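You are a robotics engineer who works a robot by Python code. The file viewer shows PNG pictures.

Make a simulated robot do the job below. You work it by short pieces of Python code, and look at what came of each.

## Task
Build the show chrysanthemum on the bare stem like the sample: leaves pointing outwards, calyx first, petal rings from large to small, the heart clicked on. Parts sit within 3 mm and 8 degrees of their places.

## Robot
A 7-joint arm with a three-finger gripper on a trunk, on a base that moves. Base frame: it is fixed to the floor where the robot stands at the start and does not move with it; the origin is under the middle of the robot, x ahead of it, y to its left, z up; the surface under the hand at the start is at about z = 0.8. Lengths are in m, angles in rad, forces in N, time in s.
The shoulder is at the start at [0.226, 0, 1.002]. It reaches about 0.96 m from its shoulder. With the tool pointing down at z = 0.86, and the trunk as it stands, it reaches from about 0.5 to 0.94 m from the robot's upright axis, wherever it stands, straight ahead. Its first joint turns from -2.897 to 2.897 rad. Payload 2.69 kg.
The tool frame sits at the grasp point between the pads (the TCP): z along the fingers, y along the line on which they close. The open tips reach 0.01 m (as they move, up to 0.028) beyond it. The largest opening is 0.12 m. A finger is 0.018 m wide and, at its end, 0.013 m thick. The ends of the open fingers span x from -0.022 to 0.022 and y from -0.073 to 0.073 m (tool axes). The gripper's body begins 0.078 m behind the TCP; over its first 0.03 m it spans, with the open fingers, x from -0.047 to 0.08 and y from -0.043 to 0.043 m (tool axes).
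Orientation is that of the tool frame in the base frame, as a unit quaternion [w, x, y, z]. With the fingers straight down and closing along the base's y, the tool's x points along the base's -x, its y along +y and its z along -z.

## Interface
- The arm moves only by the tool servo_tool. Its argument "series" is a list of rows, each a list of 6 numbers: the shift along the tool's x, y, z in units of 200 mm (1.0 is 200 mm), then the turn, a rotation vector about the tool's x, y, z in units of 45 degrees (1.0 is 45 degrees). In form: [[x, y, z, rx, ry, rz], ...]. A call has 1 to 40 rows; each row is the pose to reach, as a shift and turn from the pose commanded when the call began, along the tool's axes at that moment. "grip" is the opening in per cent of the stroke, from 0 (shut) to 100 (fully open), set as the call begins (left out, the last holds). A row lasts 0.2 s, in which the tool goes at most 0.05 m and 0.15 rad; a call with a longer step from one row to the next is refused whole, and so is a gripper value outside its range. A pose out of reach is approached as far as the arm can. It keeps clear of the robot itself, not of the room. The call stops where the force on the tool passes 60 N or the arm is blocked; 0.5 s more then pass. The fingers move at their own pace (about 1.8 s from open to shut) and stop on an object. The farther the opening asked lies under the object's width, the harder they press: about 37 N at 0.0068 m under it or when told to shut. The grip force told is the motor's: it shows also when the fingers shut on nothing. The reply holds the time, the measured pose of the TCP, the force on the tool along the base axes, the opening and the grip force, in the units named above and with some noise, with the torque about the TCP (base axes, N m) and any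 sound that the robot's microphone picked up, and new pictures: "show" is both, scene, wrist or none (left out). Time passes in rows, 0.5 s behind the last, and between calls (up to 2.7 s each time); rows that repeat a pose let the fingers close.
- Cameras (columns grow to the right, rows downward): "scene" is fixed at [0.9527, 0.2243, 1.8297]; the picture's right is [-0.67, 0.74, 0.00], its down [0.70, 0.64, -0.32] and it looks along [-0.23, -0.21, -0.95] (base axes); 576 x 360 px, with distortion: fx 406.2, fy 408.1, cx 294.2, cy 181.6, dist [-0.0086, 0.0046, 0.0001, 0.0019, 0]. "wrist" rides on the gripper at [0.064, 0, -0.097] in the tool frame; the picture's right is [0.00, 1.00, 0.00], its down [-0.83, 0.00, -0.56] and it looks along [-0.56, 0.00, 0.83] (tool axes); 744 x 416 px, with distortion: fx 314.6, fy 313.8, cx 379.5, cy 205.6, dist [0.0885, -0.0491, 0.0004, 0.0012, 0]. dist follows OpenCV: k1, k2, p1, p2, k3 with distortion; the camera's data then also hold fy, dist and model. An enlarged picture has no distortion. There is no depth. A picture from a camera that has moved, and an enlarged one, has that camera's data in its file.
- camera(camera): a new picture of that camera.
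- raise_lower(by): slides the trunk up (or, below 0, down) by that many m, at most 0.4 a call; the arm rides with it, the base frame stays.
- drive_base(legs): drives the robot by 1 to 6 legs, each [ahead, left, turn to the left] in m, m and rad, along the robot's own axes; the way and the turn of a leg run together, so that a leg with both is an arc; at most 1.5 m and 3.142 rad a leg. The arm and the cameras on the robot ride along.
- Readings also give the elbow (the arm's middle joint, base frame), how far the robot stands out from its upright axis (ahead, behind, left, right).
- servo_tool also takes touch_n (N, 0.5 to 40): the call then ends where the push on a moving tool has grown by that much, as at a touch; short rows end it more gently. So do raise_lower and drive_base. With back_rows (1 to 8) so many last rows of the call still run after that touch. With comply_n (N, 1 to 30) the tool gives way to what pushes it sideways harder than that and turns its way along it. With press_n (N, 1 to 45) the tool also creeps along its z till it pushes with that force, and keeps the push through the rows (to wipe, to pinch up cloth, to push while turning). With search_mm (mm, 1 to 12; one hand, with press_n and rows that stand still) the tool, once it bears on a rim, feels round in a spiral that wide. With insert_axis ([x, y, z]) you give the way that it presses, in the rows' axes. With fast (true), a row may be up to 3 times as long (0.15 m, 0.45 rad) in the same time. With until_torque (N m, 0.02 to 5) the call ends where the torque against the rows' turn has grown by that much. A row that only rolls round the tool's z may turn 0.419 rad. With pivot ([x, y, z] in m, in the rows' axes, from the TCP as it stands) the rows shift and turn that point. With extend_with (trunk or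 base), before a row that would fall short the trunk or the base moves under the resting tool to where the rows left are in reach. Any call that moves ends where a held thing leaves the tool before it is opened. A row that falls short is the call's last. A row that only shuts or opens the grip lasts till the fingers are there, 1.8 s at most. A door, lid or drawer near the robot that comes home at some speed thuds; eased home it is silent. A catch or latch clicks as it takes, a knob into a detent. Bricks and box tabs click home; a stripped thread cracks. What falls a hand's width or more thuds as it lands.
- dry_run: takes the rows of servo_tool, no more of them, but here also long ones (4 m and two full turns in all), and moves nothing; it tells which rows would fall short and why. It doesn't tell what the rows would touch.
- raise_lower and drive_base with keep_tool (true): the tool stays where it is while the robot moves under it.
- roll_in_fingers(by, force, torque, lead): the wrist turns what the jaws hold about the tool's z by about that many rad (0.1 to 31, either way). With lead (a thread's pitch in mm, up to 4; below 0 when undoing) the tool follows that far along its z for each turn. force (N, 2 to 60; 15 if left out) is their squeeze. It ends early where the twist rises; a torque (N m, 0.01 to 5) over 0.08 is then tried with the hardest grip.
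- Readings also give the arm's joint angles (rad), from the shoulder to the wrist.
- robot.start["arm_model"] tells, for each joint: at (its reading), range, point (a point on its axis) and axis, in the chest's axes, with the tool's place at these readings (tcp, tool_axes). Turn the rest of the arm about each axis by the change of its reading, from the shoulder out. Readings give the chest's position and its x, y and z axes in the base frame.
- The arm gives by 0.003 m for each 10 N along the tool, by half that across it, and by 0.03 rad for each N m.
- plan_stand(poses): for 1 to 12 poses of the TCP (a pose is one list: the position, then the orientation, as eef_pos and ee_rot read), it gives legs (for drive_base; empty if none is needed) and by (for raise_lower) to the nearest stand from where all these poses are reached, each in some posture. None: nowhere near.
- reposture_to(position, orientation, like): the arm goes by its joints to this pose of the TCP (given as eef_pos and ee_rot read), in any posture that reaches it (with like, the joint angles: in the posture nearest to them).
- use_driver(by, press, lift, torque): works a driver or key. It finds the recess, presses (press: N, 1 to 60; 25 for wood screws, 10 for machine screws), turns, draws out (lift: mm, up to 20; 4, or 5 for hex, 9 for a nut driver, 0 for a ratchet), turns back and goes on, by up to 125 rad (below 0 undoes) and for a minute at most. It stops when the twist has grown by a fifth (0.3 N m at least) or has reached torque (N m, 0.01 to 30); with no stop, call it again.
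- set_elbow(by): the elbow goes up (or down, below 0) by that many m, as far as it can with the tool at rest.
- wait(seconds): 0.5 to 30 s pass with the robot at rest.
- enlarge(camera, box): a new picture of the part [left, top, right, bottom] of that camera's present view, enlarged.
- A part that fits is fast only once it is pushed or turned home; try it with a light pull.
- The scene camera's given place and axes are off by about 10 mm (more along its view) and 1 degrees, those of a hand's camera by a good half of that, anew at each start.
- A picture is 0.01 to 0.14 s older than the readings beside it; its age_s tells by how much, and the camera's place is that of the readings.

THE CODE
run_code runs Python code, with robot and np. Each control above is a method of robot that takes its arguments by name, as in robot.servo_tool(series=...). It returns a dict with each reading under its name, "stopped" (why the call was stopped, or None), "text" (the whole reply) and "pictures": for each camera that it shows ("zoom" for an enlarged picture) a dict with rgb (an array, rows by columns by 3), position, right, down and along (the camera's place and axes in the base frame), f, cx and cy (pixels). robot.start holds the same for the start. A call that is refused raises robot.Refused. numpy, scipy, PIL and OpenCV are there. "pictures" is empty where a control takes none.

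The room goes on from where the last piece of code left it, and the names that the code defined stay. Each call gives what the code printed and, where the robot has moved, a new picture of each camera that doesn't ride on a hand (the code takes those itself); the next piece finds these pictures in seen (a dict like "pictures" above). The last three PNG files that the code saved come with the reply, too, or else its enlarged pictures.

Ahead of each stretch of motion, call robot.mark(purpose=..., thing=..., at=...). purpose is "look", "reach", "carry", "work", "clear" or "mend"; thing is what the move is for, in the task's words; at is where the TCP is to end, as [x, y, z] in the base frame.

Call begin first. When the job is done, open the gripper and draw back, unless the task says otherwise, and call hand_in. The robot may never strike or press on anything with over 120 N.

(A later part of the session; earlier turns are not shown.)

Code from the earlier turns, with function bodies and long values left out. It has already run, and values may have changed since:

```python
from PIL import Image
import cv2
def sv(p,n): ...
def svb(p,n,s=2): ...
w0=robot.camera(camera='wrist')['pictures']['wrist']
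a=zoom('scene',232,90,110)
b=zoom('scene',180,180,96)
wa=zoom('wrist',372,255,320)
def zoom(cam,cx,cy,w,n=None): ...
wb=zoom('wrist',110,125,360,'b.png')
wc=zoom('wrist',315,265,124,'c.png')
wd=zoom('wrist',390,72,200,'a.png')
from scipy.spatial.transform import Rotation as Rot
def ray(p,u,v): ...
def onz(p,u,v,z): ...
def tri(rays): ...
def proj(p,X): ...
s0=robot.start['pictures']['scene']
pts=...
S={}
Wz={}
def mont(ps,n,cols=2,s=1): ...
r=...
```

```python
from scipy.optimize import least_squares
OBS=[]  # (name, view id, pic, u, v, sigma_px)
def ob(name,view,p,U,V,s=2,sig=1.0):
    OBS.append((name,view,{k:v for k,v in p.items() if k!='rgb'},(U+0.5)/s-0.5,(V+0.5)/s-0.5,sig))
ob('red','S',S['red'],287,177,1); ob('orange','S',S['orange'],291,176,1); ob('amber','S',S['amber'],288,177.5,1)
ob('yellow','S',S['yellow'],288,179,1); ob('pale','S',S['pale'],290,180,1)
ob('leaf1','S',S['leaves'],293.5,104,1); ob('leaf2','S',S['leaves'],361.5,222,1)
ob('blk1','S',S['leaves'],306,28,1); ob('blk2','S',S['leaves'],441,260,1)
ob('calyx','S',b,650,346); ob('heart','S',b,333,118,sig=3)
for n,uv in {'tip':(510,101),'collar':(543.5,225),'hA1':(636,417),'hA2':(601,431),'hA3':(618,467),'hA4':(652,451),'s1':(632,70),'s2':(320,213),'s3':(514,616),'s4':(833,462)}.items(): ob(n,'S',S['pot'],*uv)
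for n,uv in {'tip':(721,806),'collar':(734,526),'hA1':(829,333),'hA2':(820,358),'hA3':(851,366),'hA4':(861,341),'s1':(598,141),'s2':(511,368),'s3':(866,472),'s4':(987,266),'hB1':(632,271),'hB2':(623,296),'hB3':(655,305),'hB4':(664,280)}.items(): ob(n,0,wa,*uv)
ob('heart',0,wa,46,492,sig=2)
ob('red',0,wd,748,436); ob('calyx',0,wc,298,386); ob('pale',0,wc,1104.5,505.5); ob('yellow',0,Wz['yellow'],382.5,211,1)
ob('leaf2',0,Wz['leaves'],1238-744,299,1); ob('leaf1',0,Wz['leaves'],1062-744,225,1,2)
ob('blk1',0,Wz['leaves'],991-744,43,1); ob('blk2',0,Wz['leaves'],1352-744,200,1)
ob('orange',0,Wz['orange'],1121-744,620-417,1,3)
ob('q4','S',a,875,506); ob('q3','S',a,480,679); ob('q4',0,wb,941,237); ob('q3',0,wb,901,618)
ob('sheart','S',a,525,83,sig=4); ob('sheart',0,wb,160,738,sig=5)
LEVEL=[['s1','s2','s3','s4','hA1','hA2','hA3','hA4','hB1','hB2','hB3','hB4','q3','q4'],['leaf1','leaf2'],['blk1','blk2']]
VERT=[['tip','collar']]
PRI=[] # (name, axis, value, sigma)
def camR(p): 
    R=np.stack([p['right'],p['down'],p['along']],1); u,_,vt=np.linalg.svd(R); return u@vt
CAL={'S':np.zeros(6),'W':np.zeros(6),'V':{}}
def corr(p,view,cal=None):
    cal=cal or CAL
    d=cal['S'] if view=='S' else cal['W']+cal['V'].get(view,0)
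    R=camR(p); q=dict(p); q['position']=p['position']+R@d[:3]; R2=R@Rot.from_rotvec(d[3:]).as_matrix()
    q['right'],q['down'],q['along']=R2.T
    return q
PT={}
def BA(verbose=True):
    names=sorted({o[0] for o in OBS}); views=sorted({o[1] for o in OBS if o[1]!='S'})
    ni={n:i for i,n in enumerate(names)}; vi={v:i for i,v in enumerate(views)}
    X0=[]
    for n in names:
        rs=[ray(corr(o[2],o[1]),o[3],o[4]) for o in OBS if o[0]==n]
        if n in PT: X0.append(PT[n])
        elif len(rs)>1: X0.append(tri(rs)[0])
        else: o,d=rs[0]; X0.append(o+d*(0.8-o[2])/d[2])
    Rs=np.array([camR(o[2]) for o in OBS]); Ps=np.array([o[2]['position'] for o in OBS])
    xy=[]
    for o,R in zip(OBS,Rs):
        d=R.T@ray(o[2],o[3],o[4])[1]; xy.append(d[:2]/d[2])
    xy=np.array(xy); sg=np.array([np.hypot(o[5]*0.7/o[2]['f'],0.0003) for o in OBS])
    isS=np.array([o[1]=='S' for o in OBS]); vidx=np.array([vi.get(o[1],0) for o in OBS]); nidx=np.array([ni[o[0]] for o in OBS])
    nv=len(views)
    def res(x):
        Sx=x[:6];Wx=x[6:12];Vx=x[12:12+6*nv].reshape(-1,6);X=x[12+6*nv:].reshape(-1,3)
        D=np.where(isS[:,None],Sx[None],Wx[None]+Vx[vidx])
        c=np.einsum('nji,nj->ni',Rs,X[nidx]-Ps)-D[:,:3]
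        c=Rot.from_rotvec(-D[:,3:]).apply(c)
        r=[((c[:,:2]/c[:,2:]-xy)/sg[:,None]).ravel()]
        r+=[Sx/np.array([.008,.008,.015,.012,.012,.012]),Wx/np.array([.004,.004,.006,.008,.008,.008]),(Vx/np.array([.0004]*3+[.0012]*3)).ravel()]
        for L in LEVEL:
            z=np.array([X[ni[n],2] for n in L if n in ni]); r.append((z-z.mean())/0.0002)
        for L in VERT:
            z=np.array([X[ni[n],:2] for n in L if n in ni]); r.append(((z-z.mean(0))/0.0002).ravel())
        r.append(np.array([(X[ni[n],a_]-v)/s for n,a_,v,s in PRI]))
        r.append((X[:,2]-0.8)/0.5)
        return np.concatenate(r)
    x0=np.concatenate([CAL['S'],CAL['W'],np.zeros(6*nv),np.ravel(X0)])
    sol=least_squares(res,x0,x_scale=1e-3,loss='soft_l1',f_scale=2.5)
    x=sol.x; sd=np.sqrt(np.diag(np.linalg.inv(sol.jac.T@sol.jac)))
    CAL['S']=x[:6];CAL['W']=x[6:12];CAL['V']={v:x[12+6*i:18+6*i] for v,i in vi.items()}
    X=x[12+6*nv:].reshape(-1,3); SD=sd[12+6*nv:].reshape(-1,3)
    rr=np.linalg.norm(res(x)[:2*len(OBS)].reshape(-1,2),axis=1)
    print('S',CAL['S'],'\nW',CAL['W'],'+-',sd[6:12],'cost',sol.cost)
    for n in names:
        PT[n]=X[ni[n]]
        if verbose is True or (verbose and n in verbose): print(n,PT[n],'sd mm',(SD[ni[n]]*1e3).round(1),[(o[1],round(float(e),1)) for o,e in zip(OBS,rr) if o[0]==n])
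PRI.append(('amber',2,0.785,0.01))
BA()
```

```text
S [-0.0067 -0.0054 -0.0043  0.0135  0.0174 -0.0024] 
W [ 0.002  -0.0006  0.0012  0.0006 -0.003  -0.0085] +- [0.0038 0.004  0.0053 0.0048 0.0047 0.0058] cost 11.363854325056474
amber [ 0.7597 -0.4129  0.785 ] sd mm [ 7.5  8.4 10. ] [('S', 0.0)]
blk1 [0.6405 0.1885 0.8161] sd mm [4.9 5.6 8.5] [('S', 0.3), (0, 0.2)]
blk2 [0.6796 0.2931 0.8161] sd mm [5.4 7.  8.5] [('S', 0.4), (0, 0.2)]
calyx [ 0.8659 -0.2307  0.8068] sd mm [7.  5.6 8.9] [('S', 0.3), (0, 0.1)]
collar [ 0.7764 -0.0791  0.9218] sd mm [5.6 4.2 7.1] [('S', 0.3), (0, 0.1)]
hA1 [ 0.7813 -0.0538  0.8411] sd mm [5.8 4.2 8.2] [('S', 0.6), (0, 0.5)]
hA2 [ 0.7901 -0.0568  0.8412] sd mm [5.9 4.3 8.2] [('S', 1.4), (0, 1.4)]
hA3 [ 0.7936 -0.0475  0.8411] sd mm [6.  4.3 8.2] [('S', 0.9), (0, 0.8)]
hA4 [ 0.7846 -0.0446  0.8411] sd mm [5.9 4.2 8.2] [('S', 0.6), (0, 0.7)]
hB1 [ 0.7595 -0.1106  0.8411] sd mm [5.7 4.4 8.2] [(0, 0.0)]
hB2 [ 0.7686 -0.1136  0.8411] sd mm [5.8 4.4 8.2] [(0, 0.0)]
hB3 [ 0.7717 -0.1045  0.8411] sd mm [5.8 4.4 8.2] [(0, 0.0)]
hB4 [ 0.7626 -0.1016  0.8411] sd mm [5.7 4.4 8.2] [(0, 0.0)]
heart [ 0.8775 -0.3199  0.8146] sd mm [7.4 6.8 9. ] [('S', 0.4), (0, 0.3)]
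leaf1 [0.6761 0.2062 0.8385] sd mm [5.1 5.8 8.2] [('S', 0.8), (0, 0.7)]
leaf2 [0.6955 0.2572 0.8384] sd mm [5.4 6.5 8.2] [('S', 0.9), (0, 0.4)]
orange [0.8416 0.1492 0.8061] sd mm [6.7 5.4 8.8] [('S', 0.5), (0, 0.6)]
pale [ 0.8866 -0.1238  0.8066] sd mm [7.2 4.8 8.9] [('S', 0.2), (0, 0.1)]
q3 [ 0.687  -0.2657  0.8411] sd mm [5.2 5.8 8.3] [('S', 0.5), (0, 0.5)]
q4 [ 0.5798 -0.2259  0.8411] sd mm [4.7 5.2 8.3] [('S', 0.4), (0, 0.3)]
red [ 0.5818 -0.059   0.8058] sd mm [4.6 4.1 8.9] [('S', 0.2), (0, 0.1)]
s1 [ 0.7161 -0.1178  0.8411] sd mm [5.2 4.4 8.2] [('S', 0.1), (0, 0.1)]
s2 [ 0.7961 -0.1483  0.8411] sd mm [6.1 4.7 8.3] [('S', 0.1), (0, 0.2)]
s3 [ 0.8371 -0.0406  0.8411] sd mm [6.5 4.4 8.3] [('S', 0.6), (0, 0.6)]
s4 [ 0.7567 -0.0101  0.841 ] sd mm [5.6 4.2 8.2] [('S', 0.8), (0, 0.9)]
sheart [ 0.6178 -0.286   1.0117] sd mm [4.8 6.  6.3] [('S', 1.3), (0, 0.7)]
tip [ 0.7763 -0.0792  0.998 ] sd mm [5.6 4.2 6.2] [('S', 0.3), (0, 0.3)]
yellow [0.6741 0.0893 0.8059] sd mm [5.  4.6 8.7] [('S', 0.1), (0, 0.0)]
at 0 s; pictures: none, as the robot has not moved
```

```python
def fitcirc(c,obs):
    # obs: list of (pic,view,U,V,s); circle about vertical axis through c
    rs=[ray(corr(p,v),(U+.5)/s-.5,(V+.5)/s-.5) for p,v,U,V,s in obs]
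    def f(x):
        return [np.linalg.norm((o+d*(x[1]-o[2])/d[2])[:2]-c[:2])-x[0] for o,d in rs]
    sol=least_squares(f,[0.03,c[2]],x_scale=1e-3)
    return 'r %.1f  dz %.1f  res %s'%(sol.x[0]*1e3,(sol.x[1]-c[2])*1e3,(sol.fun*1e3).round(1))
L=lambda p,v,s,l,ou=0,ov=0:[(p,v,U-ou,V-ov,s) for U,V in l]
print('red outer',fitcirc(PT['red'],L(wd,0,2,[(786,6),(1119,417),(796,789),(380,449),(881,28),(447,176),(1016,669),(492,688)])+L(S['red'],'S',1,[(294,72),(169,183),(404,175),(279,290),(298,289)])))
print('red inner',fitcirc(PT['red'],L(wd,0,2,[(740,59),(1081,385),(755,765),(416,412),(979,153),(510,172),(962,678),(548,695)])+L(S['red'],'S',1,[(286,79),(181,173),(391,165),(287,274)])))
print('red hub',fitcirc(PT['red'],L(wd,0,2,[(693,435),(804,435),(748,377),(748,494)])))
print('red hole',fitcirc(PT['red'],L(wd,0,2,[(725.5,435),(771,435),(748,412),(748,460)])))
print('pale outer',fitcirc(PT['pale'],L(wc,0,2,[(1278,508),(925,515),(1118,645),(1268,575),(955,581),(1208,625),(1025,628),(949,447)])))
print('pale inner',fitcirc(PT['pale'],L(wc,0,2,[(1075,637),(1148,635),(1092,445)])+L(S['pot'],'S',2,[(69,570),(120,501),(161,495),(85,528),(80,603)])))
print('pale hub',fitcirc(PT['pale'],L(wc,0,2,[(1045,505),(1164,506),(1104,463),(1105,548)])))
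print('calyx outer',fitcirc(PT['calyx'],L(wc,0,2,[(131,305),(490,385),(290,478),(385,478),(235,222),(340,224),(455,288),(160,405)])))
print('calyx hub',fitcirc(PT['calyx'],L(wc,0,2,[(237,380),(360,392),(295,342),(302,431)])))
print('calyx hub base',fitcirc(PT['calyx'],L(wc,0,2,[(312,303),(374,350),(262,318),(355,315)])))
print('yellow outer',fitcirc(PT['yellow'],L(Wz['yellow'],0,1,[(552,163),(546,224),(528,110),(478,76),(413,70),(382,357),(313,354),(264,326),(232,277),(231,222),(256,168)])))
print('yellow inner',fitcirc(PT['yellow'],L(Wz['yellow'],0,1,[(523,157),(532,203),(491,122),(440,105),(421,335),(365,343),(312,331),(276,299),(263,253),(475,303),(512,258)])))
print('orange outer',fitcirc(PT['orange'],L(Wz['orange'],0,1,[(949,600),(936,638),(940,675),(956,708),(986,733),(1025,749),(1072,756),(976,563),(1013,533)],744,417)+L(S['orange'],'S',1,[(860,59),(984,184),(875,296),(751,168)],576,0)))
print('orange inner',fitcirc(PT['orange'],L(Wz['orange'],0,1,[(965,657),(972,693),(993,722),(1025,741),(1065,752),(1110,753),(972,621)],744,417)+L(S['orange'],'S',1,[(875,71),(971,196),(860,279),(763,182)],576,0)))
PT['amber']=onz(corr(S['amber'],'S'),288,177.5,0.806); print(PT['amber'])
print('amber outer',fitcirc(PT['amber'],L(S['amber'],'S',1,[(296,454),(197,543),(375,520),(277,611),(303,608),(371,548),(204,567)],0,358)))
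print('collar',fitcirc(PT['collar'],L(wc,0,2,[(1314,572),(1483,572),(1400,514),(1440,626)])))
print('heart base',fitcirc(PT['heart'],L(b,'S',2,[(398,150),(360,189),(385,178),(335,183)])))
for n,(p,v,uv) in {'dowel':(wc,0,[(1361,700),(1426,700)]),'stem':(wc,0,[(1366,300),(1457,300)])}.items():
    pc=corr(p,v); o,d1=ray(pc,uv[0][0]/2,uv[0][1]/2); o,d2=ray(pc,uv[1][0]/2,uv[1][1]/2)
    t=(PT['tip'][0]-o[0])/d1[0]; print(n,np.linalg.norm(d1-d2)*t)
f1=zoom('wrist',590,240,300,'a.png'); f2=zoom('wrist',150,250,300,'b.png'); f3=zoom('scene',318,80,130,'c.png')
```

```text
red outer r 54.9  dz -2.3  res [-0.   0.1  0.1  0.   0.  -0.1  0.3  0.   0.1 -0.5 -0.4  0.4 -0.1]
red inner r 48.8  dz 2.0  res [-0.  -0.   0.2  0.1 -0.1 -0.1 -0.1 -0.1  0.3  0.  -0.4  0.2]
red hub r 8.2  dz 0.2  res [-0.   0.1 -0.  -0. ]
red hole r 3.4  dz 0.1  res [-0.  0. -0. -0.]
pale outer r 24.2  dz 3.0  res [-0.  -0.1  0.   0.2 -0.1  0.  -0.1 -0. ]
pale inner r 18.4  dz 7.2  res [ 0.2  0.   0.2  0.2 -0.2  0.2 -0.2 -0.5]
pale hub r 8.2  dz 0.1  res [ 0. -0.  0.  0.]
calyx outer r 24.3  dz -6.3  res [-0.2 -0.2  0.2 -0.1 -0.2  0.2  0.2  0. ]
calyx hub r 8.2  dz 0.1  res [-0.2  0.1 -0.   0.1]
calyx hub base r 7.9  dz -8.1  res [-0.4  0.1 -0.1  0.4]
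yellow outer r 33.1  dz 4.9  res [-0.  -0.3  0.2  0.3 -0.1 -0.2  0.2  0.   0.4  0.1 -0.7]
yellow inner r 27.2  dz 8.4  res [ 0.2  0.2  0.  -0.1  0.2 -0.1  0.1  0.1 -0.1 -0.1 -0.4]
orange outer r 48.3  dz 2.6  res [ 0.1  0.3 -0.1  0.1 -0.1 -0.3 -0.5 -0.2 -0.8  0.1  0.7  0.6 -0.1]
orange inner r 42.6  dz 6.7  res [-0.6 -0.5 -0.1 -0.2 -0.  -0.2 -0.2  0.1  1.3 -0.2  0.5]
[ 0.7636 -0.4003  0.806 ]
amber outer r 41.7  dz 3.7  res [ 0.2 -0.   0.3 -0.   0.1 -0.  -0.5]
collar r 8.1  dz 0.7  res [-0.1  0.1  0.   0. ]
heart base r 8.8  dz -20.4  res [-0.2  0.1 -0.   0.1]
dowel 0.00597407188063413
stem 0.009433129501575922
at 0 s; pictures: a.png, b.png, c.png
```

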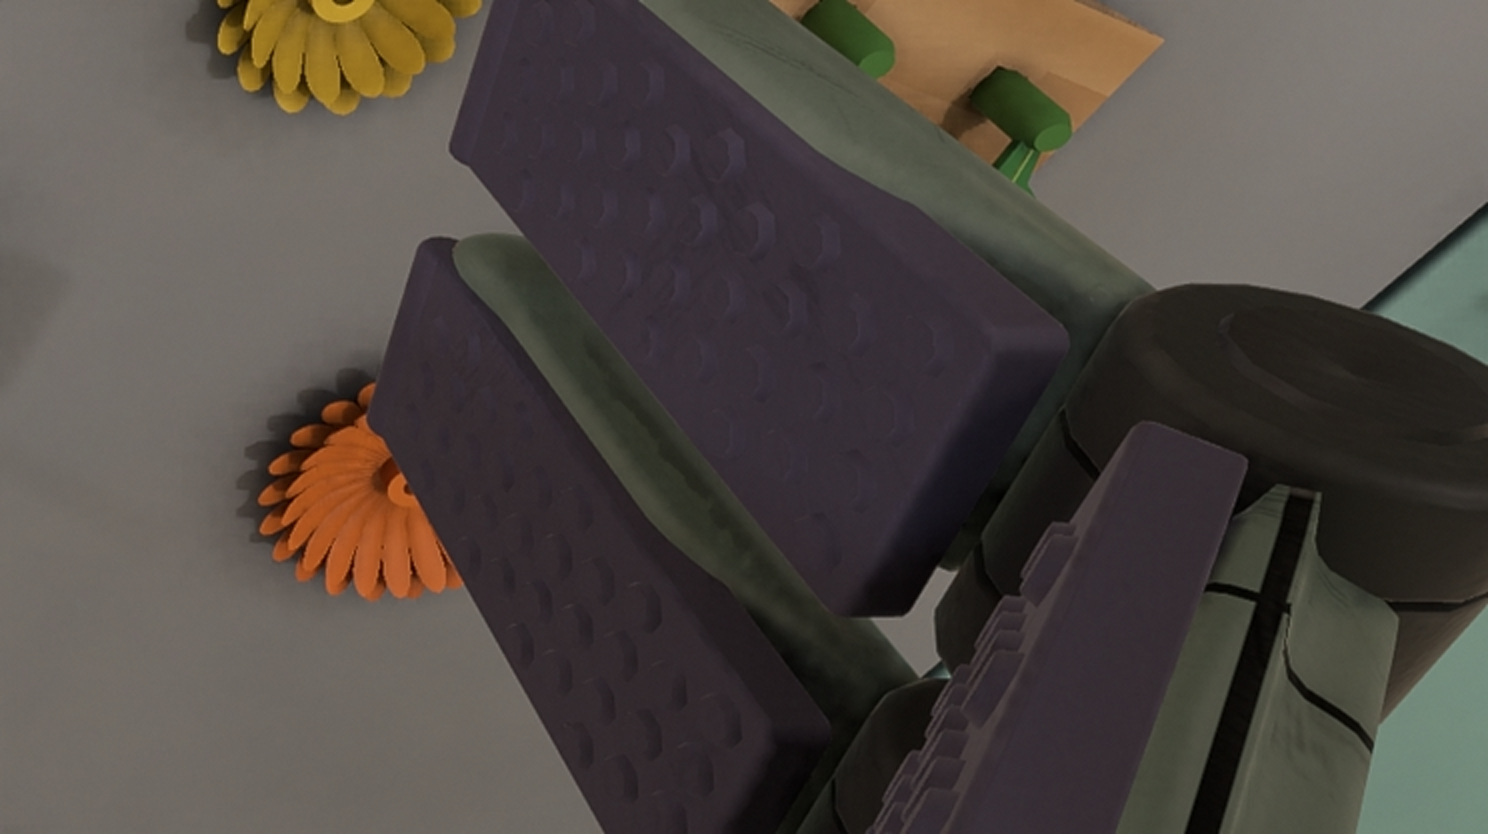

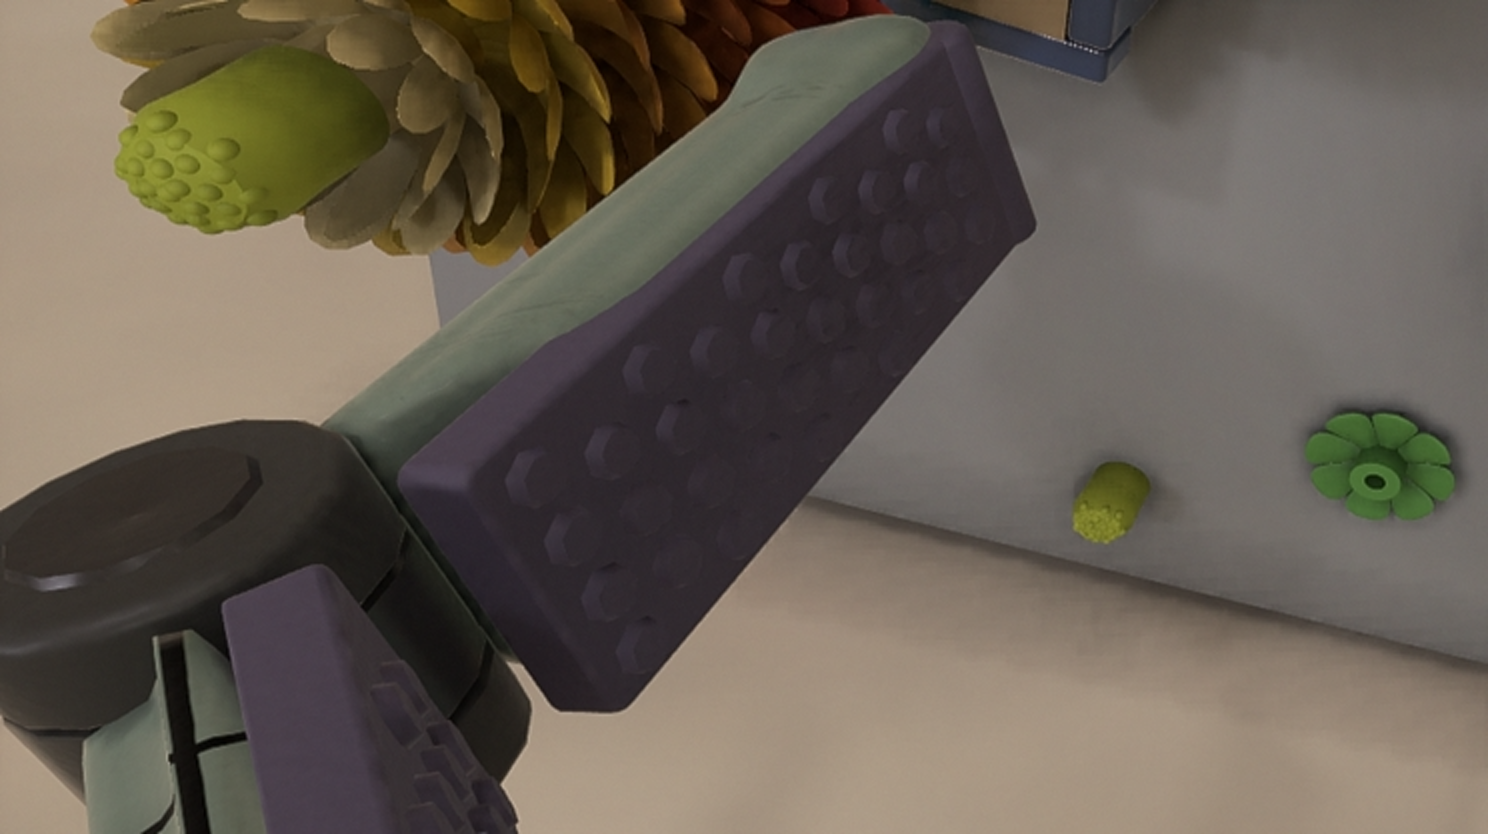

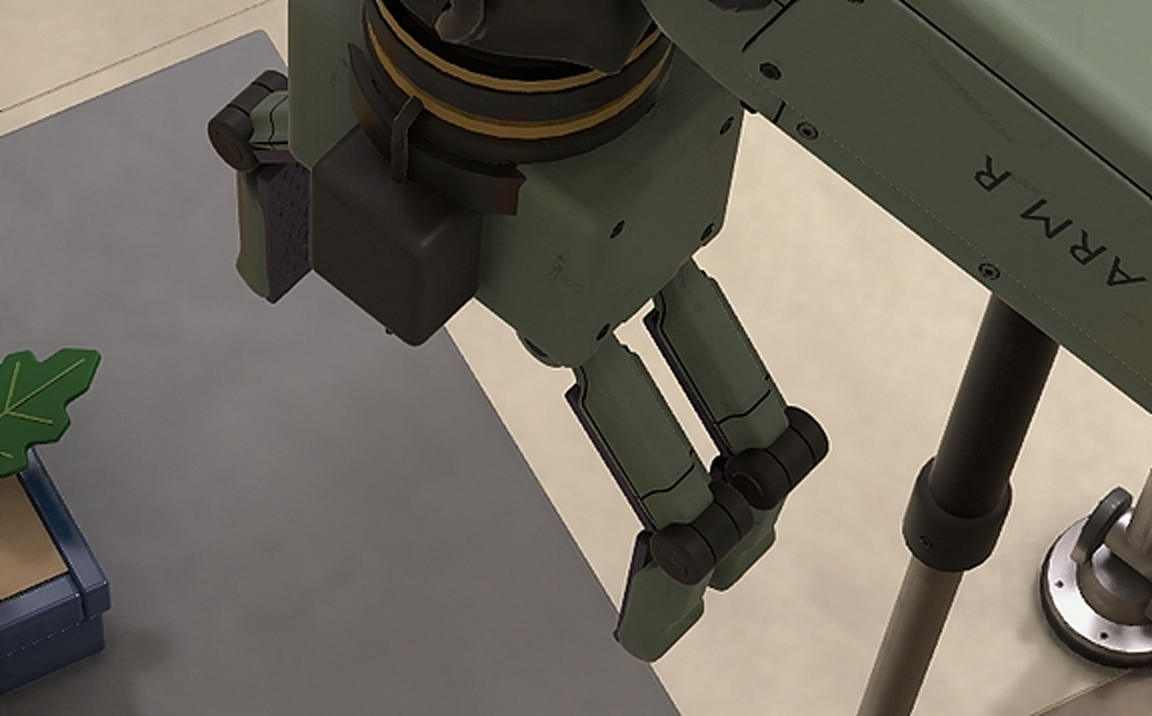

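```python
def Rq(q): return Rot.from_quat([q[1],q[2],q[3],q[0]]).as_matrix()
def totool(p,r,view=0):
    pc=corr(p,view); R=Rq(r['ee_rot']); q=dict(pc)
    q['position']=R.T@(pc['position']-np.array(r['eef_pos']))
    for k in ('right','down','along'): q[k]=R.T@pc[k]
    return q
def onax(p,U,V,ax,val,s=2):
    o,d=ray(p,(U+.5)/s-.5,(V+.5)/s-.5); return o+d*(val-o[ax])/d[ax]
t1=totool(f1,robot.start); t2=totool(f2,robot.start); t0=totool(w0,robot.start)
print(t1['position'])
for uv in [(955,35),(1030,232),(468,480),(628,710)]: print('thumb',onax(t2,*uv,1,-0.06)*1e3)
print('f1 near tip',onax(t0,1088,282,1,0.06)*1e3)
for uv in [(452,155),(995,345),(835,612),(422,245),(370,415),(772,738)]: print('fing',onax(t1,*uv,1,0.06)*1e3)
print(robot.start['eef_pos'],robot.start['ee_rot'])
svb(S['leaves'],'a.png',3); svb(Wz['leaves'],'b.png',2)
wl=zoom('wrist',165,62,150,'c.png')
```

```text
[ 0.0635  0.0018 -0.0947]
thumb [ 13.6134 -60.      -2.1566]
thumb [ -2.7206 -60.      -1.6044]
thumb [ 14.1842 -60.     -44.6993]
thumb [ -1.6269 -60.     -44.4118]
f1 near tip [19.37   60.     14.5796]
fing [ 0.0177 60.     15.0032]
fing [ 20.2365  60.     -36.6463]
fing [  2.5186  60.     -36.3201]
fing [-8.8618 60.     15.3352]
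fing [-27.1394  60.      15.2499]
fing [ -6.8388  60.     -36.8205]
[0.5697, -0.0705, 1.0826] [0.0, 0.0, 1.0, 0.001]
at 0 s; pictures: a.png, b.png, c.png
```

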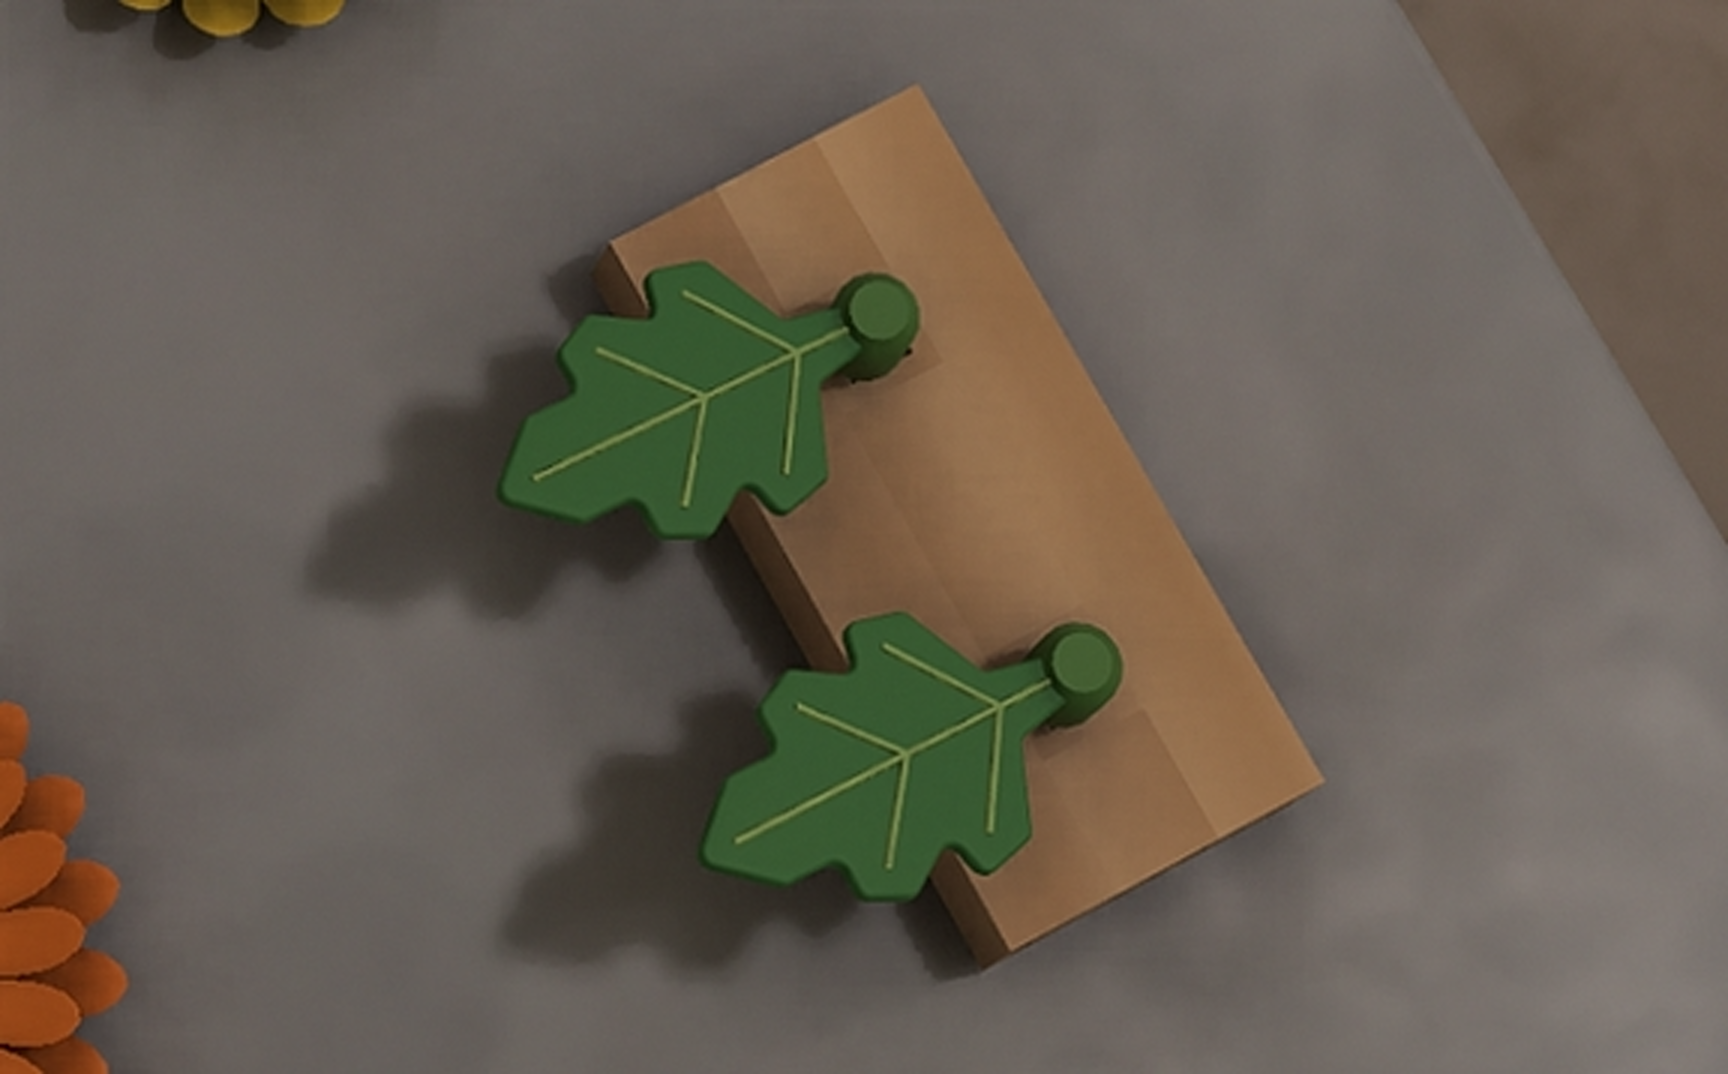

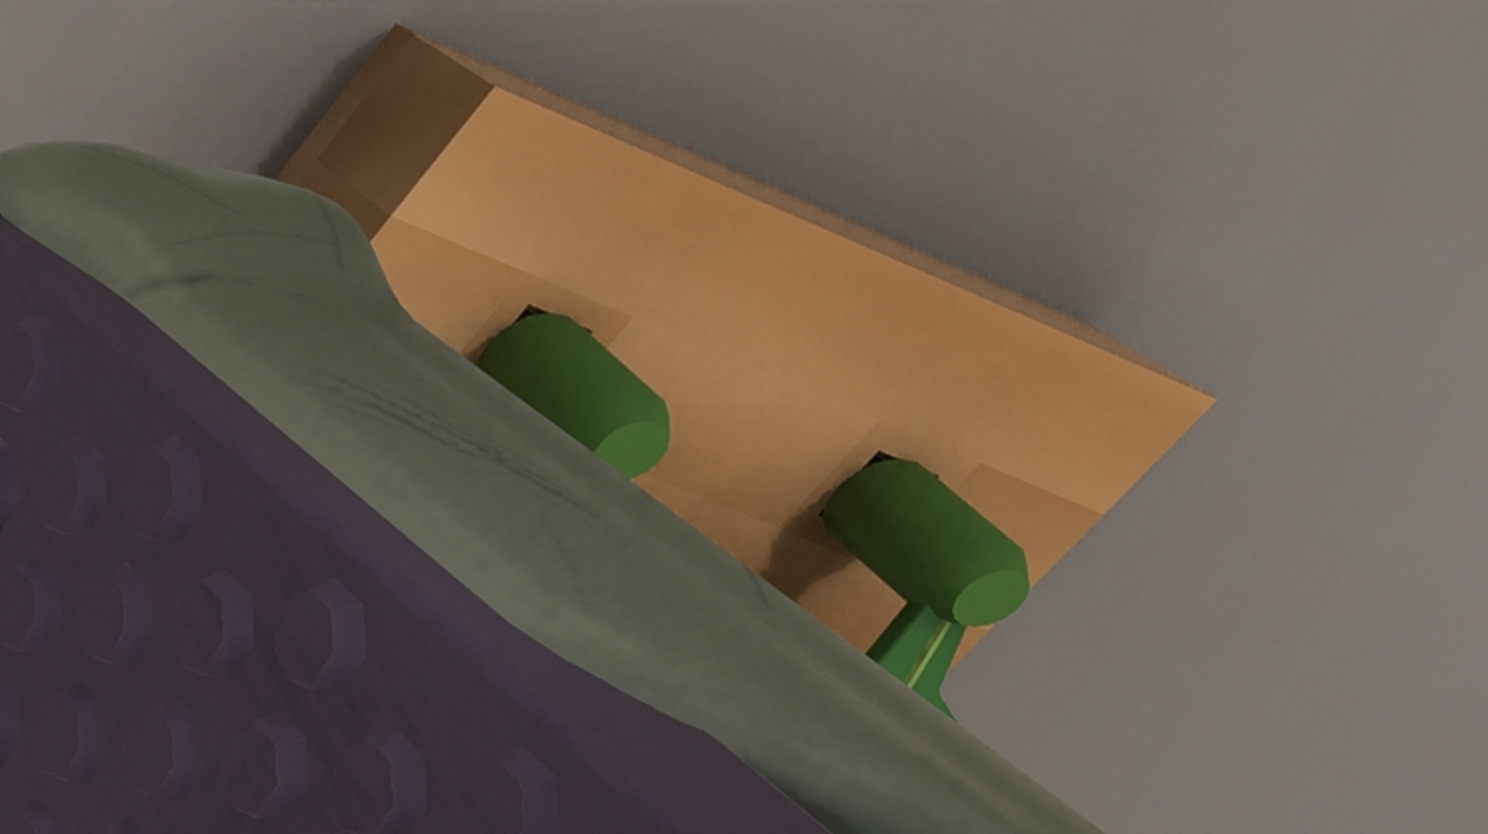

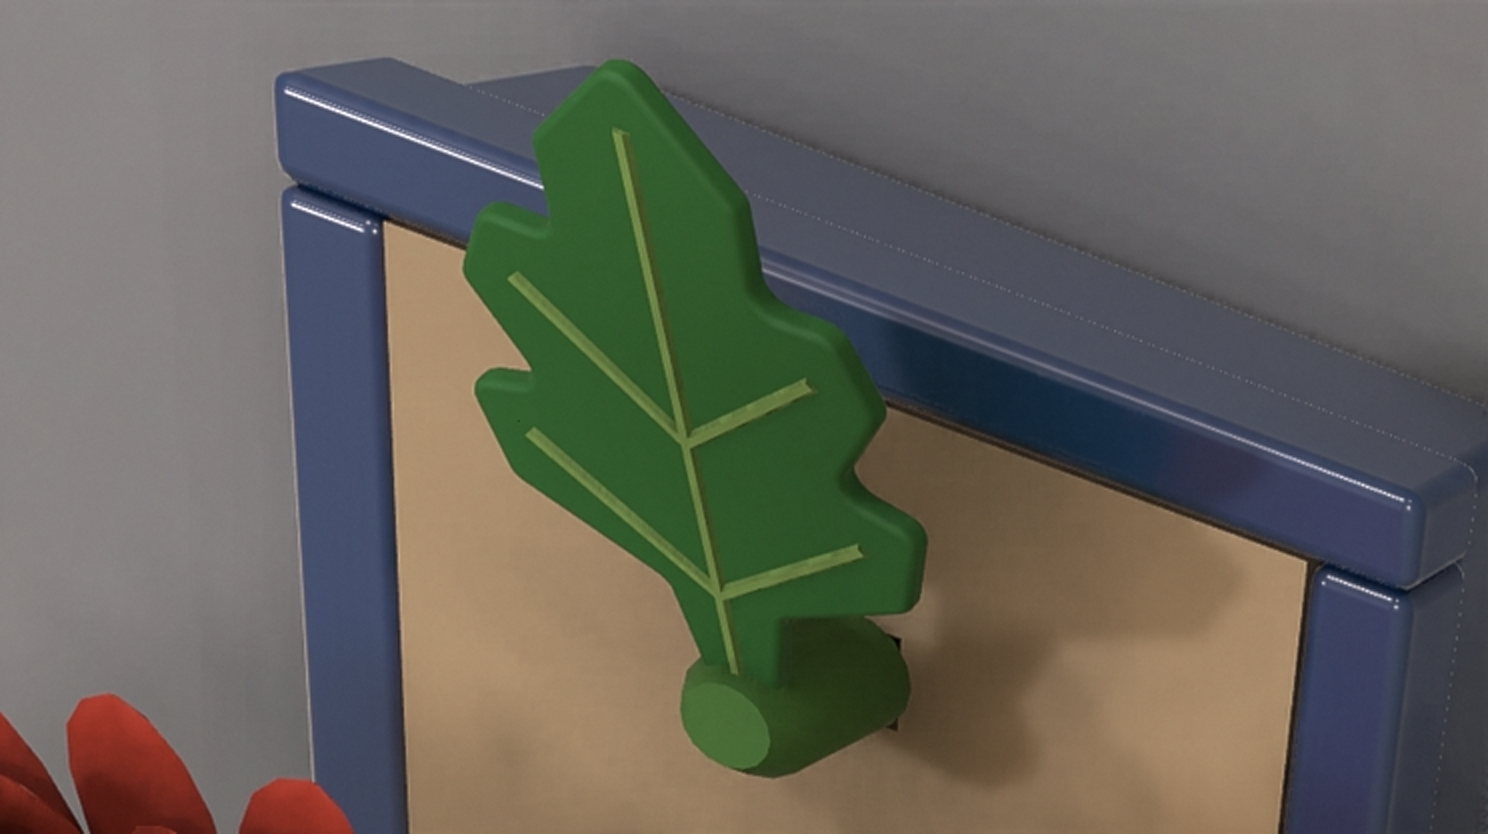

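```python
for n,(uw,us) in {'j1':((721,596),(753,352)),'j2':((687,443),(803,319)),'j3':((620,131),(893,258)),'k1':((860,551),(806,372)),'k2':((808,385),(856,331)),'k3':((513,276),(817,261))}.items():
    ob('sl_'+n,0,wl,*uw,sig=1.5); ob('sl_'+n,'S',a,*us,sig=1.5)
ob('blk1b',0,Wz['leaves'],397,23); VERT.append(['blk1','blk1b'])
# fit of wrist camera in tool frame from pad corners
Rt=Rq(robot.start['ee_rot']); Pt=np.array(robot.start['eef_pos'])
print('nominal cam in tool',Rt.T@(w0['position']-Pt), Rt.T@camR(w0))
FO=[(f2,(955,35),(1,0,-1,0)),(f2,(1030,232),(-1,0,-1,0)),(f2,(468,480),(1,0,-1,1)),(f2,(628,710),(-1,0,-1,1)),(w0,(1088,282),(1,1,1,0)),(f1,(452,155),(-1,1,1,0)),(f1,(995,345),(1,1,1,1)),(f1,(835,612),(-1,1,1,1)),(f1,(422,245),(1,-1,1,0)),(f1,(370,415),(-1,-1,1,0)),(f1,(772,738),(1,-1,1,1))]
def ff(x):
    cal={'W':x[:6],'V':{},'S':0}; hw,zr=x[6:8]; r=[]
    for p,uv,(e,f,s,rear) in FO:
        X=Pt+Rt@np.array([e*hw+f*0.013,s*0.06,zr if rear else 0.0095])
        o,d=ray(corr(p,0,cal),uv[0]/2-.25,uv[1]/2-.25); r+=list(np.cross(X-o,d)/0.0004)
    return r+list(x[3:6]/0.01)
sol=least_squares(ff,[0]*6+[0.009,-0.04],x_scale=1e-3); print(sol.x,np.sqrt(np.diag(np.linalg.inv(sol.jac.T@sol.jac))),sol.cost)
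PRI[:]=[('amber',2,0.806,0.003)]
LEVEL.append(['red','orange','yellow','pale','calyx','amber']); PRI[:]=[]
BA(['sl_j1','sl_j2','sl_j3','sl_k1','sl_k2','sl_k3','blk1','blk1b','red','leaf1','leaf2'])
d=PT['sl_j3']-PT['sl_j1']; print('slope',np.degrees(np.arctan2(d[2],np.hypot(*d[:2]))),np.linalg.norm(d), 'dir',np.degrees(np.arctan2(d[1],d[0])), 'pot dir',np.degrees(np.arctan2(*(PT['q4']-PT['q3'])[1::-1])))
```

```text
nominal cam in tool [ 0.0636 -0.0002 -0.0961] [[ 0.0046 -0.8311 -0.5561]
 [ 1.      0.0049  0.001 ]
 [ 0.0018 -0.5561  0.8311]]
[ 0.0054 -0.0004  0.0053  0.0105  0.0064 -0.0049  0.0085 -0.0369] [0.0009 0.0006 0.0003 0.0055 0.0064 0.0021 0.0001 0.0004] 8.74319548577132
S [-0.0075 -0.0049 -0.0036  0.0144  0.0191 -0.0033] 
W [ 0.0021 -0.0007  0.0009  0.0017 -0.002  -0.0079] +- [0.0038 0.004  0.0053 0.0026 0.0043 0.0056] cost 11.89106499791055
blk1 [0.6396 0.1887 0.8169] sd mm [4.6 5.4 8.3] [('S', 0.4), (0, 0.2)]
blk1b [0.6395 0.1887 0.7957] sd mm [4.6 5.4 8.6] [(0, 0.1)]
leaf1 [0.6752 0.2064 0.8393] sd mm [4.9 5.6 8. ] [('S', 0.8), (0, 0.7)]
leaf2 [0.6946 0.2573 0.8392] sd mm [5.1 6.3 8. ] [('S', 0.9), (0, 0.4)]
red [ 0.5809 -0.0585  0.8066] sd mm [4.3 3.9 8.5] [('S', 0.2), (0, 0.1)]
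sl_j1 [ 0.5773 -0.269   0.8668] sd mm [4.6 5.7 7.7] [(0, 0.0), ('S', 0.1)]
sl_j2 [ 0.563  -0.2642  0.8717] sd mm [4.6 5.7 7.7] [(0, 0.1), ('S', 0.2)]
sl_j3 [ 0.5373 -0.2555  0.8802] sd mm [4.5 5.6 7.6] [(0, 0.0), ('S', 0.1)]
sl_k1 [ 0.5728 -0.2538  0.8683] sd mm [4.5 5.5 7.7] [(0, 0.1), ('S', 0.3)]
sl_k2 [ 0.5576 -0.2498  0.8748] sd mm [4.5 5.5 7.7] [(0, 0.0), ('S', 0.0)]
sl_k3 [ 0.5491 -0.2723  0.8748] sd mm [4.6 5.8 7.7] [(0, 0.1), ('S', 0.4)]
slope 17.656230088959706 0.04422889610792812 dir 161.23032645264507 pot dir 159.64619287621048
at 0 s; pictures: none, as the robot has not moved
```

```python
Wmean=sol.x[:6].copy(); Cw=np.linalg.inv(sol.jac.T@sol.jac)[:6,:6]+np.diag([.0003,.0006,.0012,0,0,0])**2
Wsq=np.linalg.cholesky(np.linalg.inv(Cw)).T
EXTRA=[]
def BA(verbose=True):
    names=sorted({o[0] for o in OBS}); views=sorted({o[1] for o in OBS if o[1]!='S'})
    ni={n:i for i,n in enumerate(names)}; vi={v:i for i,v in enumerate(views)}
    X0=[]
    for n in names:
        rs=[ray(corr(o[2],o[1]),o[3],o[4]) for o in OBS if o[0]==n]
        if n in PT: X0.append(PT[n])
        elif len(rs)>1: X0.append(tri(rs)[0])
        else: o,d=rs[0]; X0.append(o+d*(0.8-o[2])/d[2])
    Rs=np.array([camR(o[2]) for o in OBS]); Ps=np.array([o[2]['position'] for o in OBS])
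    xy=[]
    for o,R in zip(OBS,Rs):
        d=R.T@ray(o[2],o[3],o[4])[1]; xy.append(d[:2]/d[2])
    xy=np.array(xy); sg=np.array([np.hypot(o[5]*0.7/o[2]['f'],0.0003) for o in OBS])
    isS=np.array([o[1]=='S' for o in OBS]); vidx=np.array([vi.get(o[1],0) for o in OBS]); nidx=np.array([ni[o[0]] for o in OBS])
    nv=len(views)
    def res(x):
        Sx=x[:6];Wx=x[6:12];Vx=x[12:12+6*nv].reshape(-1,6);X=x[12+6*nv:].reshape(-1,3)
        D=np.where(isS[:,None],Sx[None],Wx[None]+Vx[vidx])
        c=np.einsum('nji,nj->ni',Rs,X[nidx]-Ps)-D[:,:3]
        c=Rot.from_rotvec(-D[:,3:]).apply(c)
        r=[((c[:,:2]/c[:,2:]-xy)/sg[:,None]).ravel()]
        r+=[Sx/np.array([.008,.008,.015,.012,.012,.012]),Wsq@(Wx-Wmean),(Vx/np.array([.0004]*3+[.0012]*3)).ravel()]
        for L_ in LEVEL:
            z=np.array([X[ni[n],2] for n in L_ if n in ni]); r.append((z-z.mean())/0.0002)
        for L_ in VERT:
            z=np.array([X[ni[n],:2] for n in L_ if n in ni]); r.append(((z-z.mean(0))/0.0002).ravel())
        r.append(np.array([(X[ni[n],a_]-v)/s for n,a_,v,s in PRI]))
        r.append((X[:,2]-0.8)/0.5)
        return np.concatenate(r)
    x0=np.concatenate([CAL['S'],CAL['W'],np.ravel([CAL['V'].get(v,np.zeros(6)) for v in views]),np.ravel(X0)])
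    sol=least_squares(res,x0,x_scale=1e-3,loss='soft_l1',f_scale=2.5)
    x=sol.x; sd=np.sqrt(np.diag(np.linalg.inv(sol.jac.T@sol.jac)))
    CAL['S']=x[:6];CAL['W']=x[6:12];CAL['V']={v:x[12+6*i:18+6*i] for v,i in vi.items()}
    X=x[12+6*nv:].reshape(-1,3); SD=sd[12+6*nv:].reshape(-1,3)
    rr=np.linalg.norm(res(x)[:2*len(OBS)].reshape(-1,2),axis=1)
    print('S',CAL['S'],'\nW',CAL['W'],'+-',sd[6:12],'cost',round(sol.cost,1))
    for n in names:
        PT[n]=X[ni[n]]
        if verbose is True or (verbose and n in verbose) or max(e for o,e in zip(OBS,rr) if o[0]==n)>4: print(n,PT[n],'sd mm',(SD[ni[n]]*1e3).round(1),[(o[1],round(float(e),1)) for o,e in zip(OBS,rr) if o[0]==n])
BA(['red','orange','yellow','pale','calyx','amber','heart','sheart','tip','collar','s1','blk1','blk1b','leaf1','leaf2','sl_j1','sl_j3'])
pl=corr(S['leaves'],'S')
dz=PT['blk1'][2]-PT['s1'][2]
def blade(top,j1,j3,outline):
    J1=onax(pl,*j1,2,PT['sl_j1'][2]+dz,3); J3=onax(pl,*j3,2,PT['sl_j3'][2]+dz,3)
    e=(J3-J1)/np.linalg.norm(J3-J1); s=np.cross([0,0,1],e); s/=np.linalg.norm(s); n=np.cross(e,s); h=np.cross(s,[0,0,1])
    print('dir',np.degrees(np.arctan2(e[1],e[0])))
    for U,V in [j1,j3]+outline:
        o,d=ray(pl,(U+.5)/3-.5,(V+.5)/3-.5); X=o+d*(((J1-o)@n)-0.001)/(d@n)-PT[top]
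        print((U,V),(np.array([X@h,X@s,X[2]])*1e3).round(1))
blade('leaf2',(1000,707),(737,842),[(1040,659),(982,669),(905,612),(855,620),(843,636),(843,673),(783,670),(760,710),(774,747),(727,774),(700,858),(790,885),(840,866),(866,901),(915,899),(950,848),(987,875),(1031,835),(1028,737),(1063,708),(1122,665),(1080,622)])
d=PT['blk2']-PT['blk1']; print('block dir',np.degrees(np.arctan2(d[1],d[0]))); d=PT['s3']-PT['s2']+PT['s4']-PT['s1']; print('pot dir',np.degrees(np.arctan2(d[1],d[0])))
```

```text
S [-0.0071 -0.0007  0.0016  0.014   0.0207 -0.0009] 
W [ 0.0066 -0.0012  0.0055  0.0031 -0.0025 -0.0051] +- [0.0005 0.0007 0.0012 0.0025 0.0031 0.002 ] cost 13.2
amber [ 0.7629 -0.3938  0.8035] sd mm [4.4 5.5 6. ] [('S', 0.0)]
blk1 [0.6416 0.1924 0.814 ] sd mm [2.5 4.1 5.9] [('S', 0.4), (0, 0.3)]
blk1b [0.6415 0.1924 0.7929] sd mm [2.5 4.2 6.2] [(0, 0.2)]
calyx [ 0.865  -0.2255  0.8035] sd mm [5.8 3.  6. ] [('S', 0.4), (0, 0.2)]
collar [ 0.7766 -0.0747  0.9184] sd mm [4.3 1.  4.2] [('S', 0.3), (0, 0.2)]
heart [ 0.8764 -0.3144  0.811 ] sd mm [6.1 4.4 6.1] [('S', 0.4), (0, 0.4)]
leaf1 [0.6772 0.2099 0.8363] sd mm [3.  4.4 5.5] [('S', 0.7), (0, 0.7)]
leaf2 [0.6967 0.2606 0.8362] sd mm [3.3 5.2 5.5] [('S', 1.0), (0, 0.4)]
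orange [0.8418 0.1528 0.8035] sd mm [5.4 3.7 6. ] [('S', 0.5), (0, 0.6)]
pale [ 0.8858 -0.1191  0.8035] sd mm [6.1 1.7 6. ] [('S', 0.1), (0, 0.1)]
red [ 0.5825 -0.0539  0.8035] sd mm [1.6 0.8 6. ] [('S', 0.2), (0, 0.1)]
s1 [ 0.7162 -0.1128  0.8381] sd mm [3.5 1.3 5.5] [('S', 0.2), (0, 0.2)]
sheart [ 0.6183 -0.2803  1.0079] sd mm [2.3 3.8 3.3] [('S', 1.2), (0, 0.7)]
sl_j1 [ 0.5783 -0.2637  0.8636] sd mm [1.7 3.4 5.2] [(0, 0.0), ('S', 0.0)]
sl_j3 [ 0.5386 -0.25    0.8771] sd mm [1.3 3.2 5.1] [(0, 0.1), ('S', 0.2)]
tip [ 0.7765 -0.0748  0.9943] sd mm [4.3 0.9 3.1] [('S', 0.2), (0, 0.4)]
yellow [0.6749 0.0936 0.8035] sd mm [2.9 2.7 6. ] [('S', 0.2), (0, 0.1)]
dir -20.506731797748387
(1000, 707) [13.4 -0.3  2.2]
(737, 842) [57.1 -0.3 15.6]
(1040, 659) [ 4.5 -3.5 -0.6]
(982, 669) [12.9 -5.8  2. ]
(905, 612) [ 18.7 -17.2   3.8]
(855, 620) [ 25.9 -19.2   6. ]
(843, 636) [ 28.6 -18.    6.9]
(843, 673) [ 31.3 -13.7   7.7]
(783, 670) [ 38.9 -17.6  10. ]
(760, 710) [ 44.7 -14.2  11.8]
(774, 747) [45.6 -9.1 12.1]
(727, 774) [53.5 -8.7 14.5]
(700, 858) [62.8 -0.6 17.4]
(790, 885) [53.4  7.8 14.5]
(840, 866) [45.7  8.6 12.1]
(866, 901) [44.9 14.2 11.9]
(915, 899) [38.5 16.9  9.9]
(950, 848) [30.3 13.1  7.4]
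(987, 875) [27.6 18.4  6.5]
(1031, 835) [18.9 16.5  3.9]
(1028, 737) [12.   4.9  1.7]
(1063, 708) [ 5.2  3.7 -0.3]
(1122, 665) [-5.8  2.2 -3.8]
(1080, 622) [-3.6 -5.5 -3.1]
block dir 69.33799701765425
pot dir 69.08435437130248
at 0 s; pictures: none, as the robot has not moved
```

```python
from scipy.interpolate import splprep, splev
ST={'r':robot.start,'yaw':np.pi,'tilt':0.0}
def TR(yaw,tilt=0.0):
    b=np.array([np.cos(yaw),np.sin(yaw),0]); up=np.array([0,0,1.])
    x=np.cos(tilt)*b-np.sin(tilt)*up; z=-(np.sin(tilt)*b+np.cos(tilt)*up)
    return np.stack([x,np.cross(z,x),z],1)
def cur(): r=ST['r']; return np.array(r['eef_pos']),Rq(r['ee_rot'])
def rowsof(poses):
    p0,R0=cur()
    return [[float(v) for v in np.r_[R0.T@(p-p0)/0.2,Rot.from_matrix(R0.T@R).as_rotvec()/(np.pi/4)]] for p,R in poses]
def curve(way,rad=0.03):
    way=[np.array(w,float) for w in way]; P=[way[0]]
    for i in range(1,len(way)-1):
        a_,b_,c_=way[i-1:i+2]; l1=np.linalg.norm(b_-a_); l2=np.linalg.norm(c_-b_)
        s=b_+(a_-b_)/l1*min(rad,l1/2); e=b_+(c_-b_)/l2*min(rad,l2/2)
        P+=[(1-t)**2*s+2*t*(1-t)*b_+t*t*e for t in np.linspace(0,1,12)]
    P.append(way[-1]); P=np.array(P); s=np.r_[0,np.cumsum(np.linalg.norm(np.diff(P,axis=0),axis=1))]
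    return (lambda u:np.stack([np.interp(u*s[-1],s,P[:,k]) for k in range(3)],-1)),s[-1]
def plan(way,yaw=None,tilt=None,v=0.04,w=0.135,rad=0.03,hold=(0,0),vend=0.008):
    # way: TCP waypoints; hold: path length at start/end without turning
    p0,R0=cur(); y0,t0=ST['yaw'],ST['tilt']; yaw=y0 if yaw is None else yaw; tilt=t0 if tilt is None else tilt
    f,Lg=curve([p0]+list(way),rad); u=np.linspace(0,1,801)
    g=np.clip((u*Lg-hold[0])/max(Lg-hold[0]-hold[1],1e-6),0,1)
    E=Rot.from_matrix(R0@TR(y0,t0).T).as_rotvec(); ang=np.hypot(yaw-y0,tilt-t0)+np.linalg.norm(E)
    um=(u[1:]+u[:-1])/2; dend=np.minimum(um,1-um)*Lg
    vv=np.minimum(v,np.sqrt(min(vend,v)**2+2*0.009*dend))
    T=np.r_[0,np.cumsum(np.maximum(np.diff(u)*Lg/vv,np.diff(g)*ang/w))]
    n=max(1,int(np.ceil(T[-1]))); out=[]
    for t in np.linspace(0,T[-1],n+1)[1:]:
        ui=np.interp(t,T,u); gi=np.interp(t,T,g)
        out.append((f(ui),Rot.from_rotvec(E*(1-gi)).as_matrix()@TR(y0+(yaw-y0)*gi,t0+(tilt-t0)*gi)))
    return out,yaw,tilt
def brief(r):
    print(' | '.join(l for l in r['text'].split('\n') if not l.startswith(('chest','stands','robot x'))))
def servo(rows,**kw):
    r=robot.servo_tool(series=rows,**kw); ST['r']=r; brief(r); return r
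def go(way,yaw=None,tilt=None,v=0.04,rad=0.03,hold=(0,0),dry=False,still=0,**kw):
    poses,yaw,tilt=plan(way,yaw,tilt,v=v,rad=rad,hold=hold); rows=rowsof(poses+[poses[-1]]*still)
    if dry: print(len(rows),robot.dry_run(series=rows)['text']); return
    r=servo(rows,**kw); ST['yaw']=yaw; ST['tilt']=tilt; return r
D=np.radians
yR=D(339.3); yA=D(429.1); yB=D(249.1); TL=D(8)
def hv(y): return np.array([np.cos(y),np.sin(y),0])
def leafTCP(top,yaw): return top+0.027*hv(yaw)+[0,0,0.005]-TR(yaw,TL)[:,2]*0.017
hA=np.mean([PT['hA%d'%i] for i in (1,2,3,4)],0); hB=np.mean([PT['hB%d'%i] for i in (1,2,3,4)],0)
U=np.array([0,0,1.])
g1=leafTCP(PT['leaf1'],yR); print(g1,hA,hB,np.linalg.norm(hA-hB))
go([g1+0.07*U],yR,TL,dry=True)
pA=leafTCP(hA+0.022*U,yA); pB=leafTCP(hB+0.022*U,yB); print(pA,pB)
p0,R0=cur()
seq=[((p0+g1+.07*U)/2,TR(D(260),TL/2)),(g1+.07*U,TR(yR,TL)),(g1,TR(yR,TL)),(g1+.07*U,TR(yR,TL))]
print(robot.dry_run(series=rowsof(seq+[(pA+.05*U,TR(yA,TL)),(pA,TR(yA,TL))]))['text'])
print(robot.dry_run(series=rowsof(seq+[(np.array([0.62,-0.05,0.98]),TR(D(280),TL)),(pB+.08*U,TR(yB,TL)),(pB,TR(yB,TL))]))['text'])
```

```text
[0.7047 0.1995 0.8581] [ 0.7874 -0.0461  0.8382] [ 0.7655 -0.1028  0.8381] 0.060703908341950205
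22 every row is in reach
[ 0.7978 -0.0187  0.882 ] [ 0.755  -0.1302  0.882 ]
would fall short: row 5, 6 (row 5: joint 7 at its end (1 is at the shoulder); short by 0.068 m and 1.344 rad; another posture of the arm reaches the last pose; with extend_with the robot looks for a place from which the rows are in reach)
every row is in reach
at 0 s; pictures: scene
```

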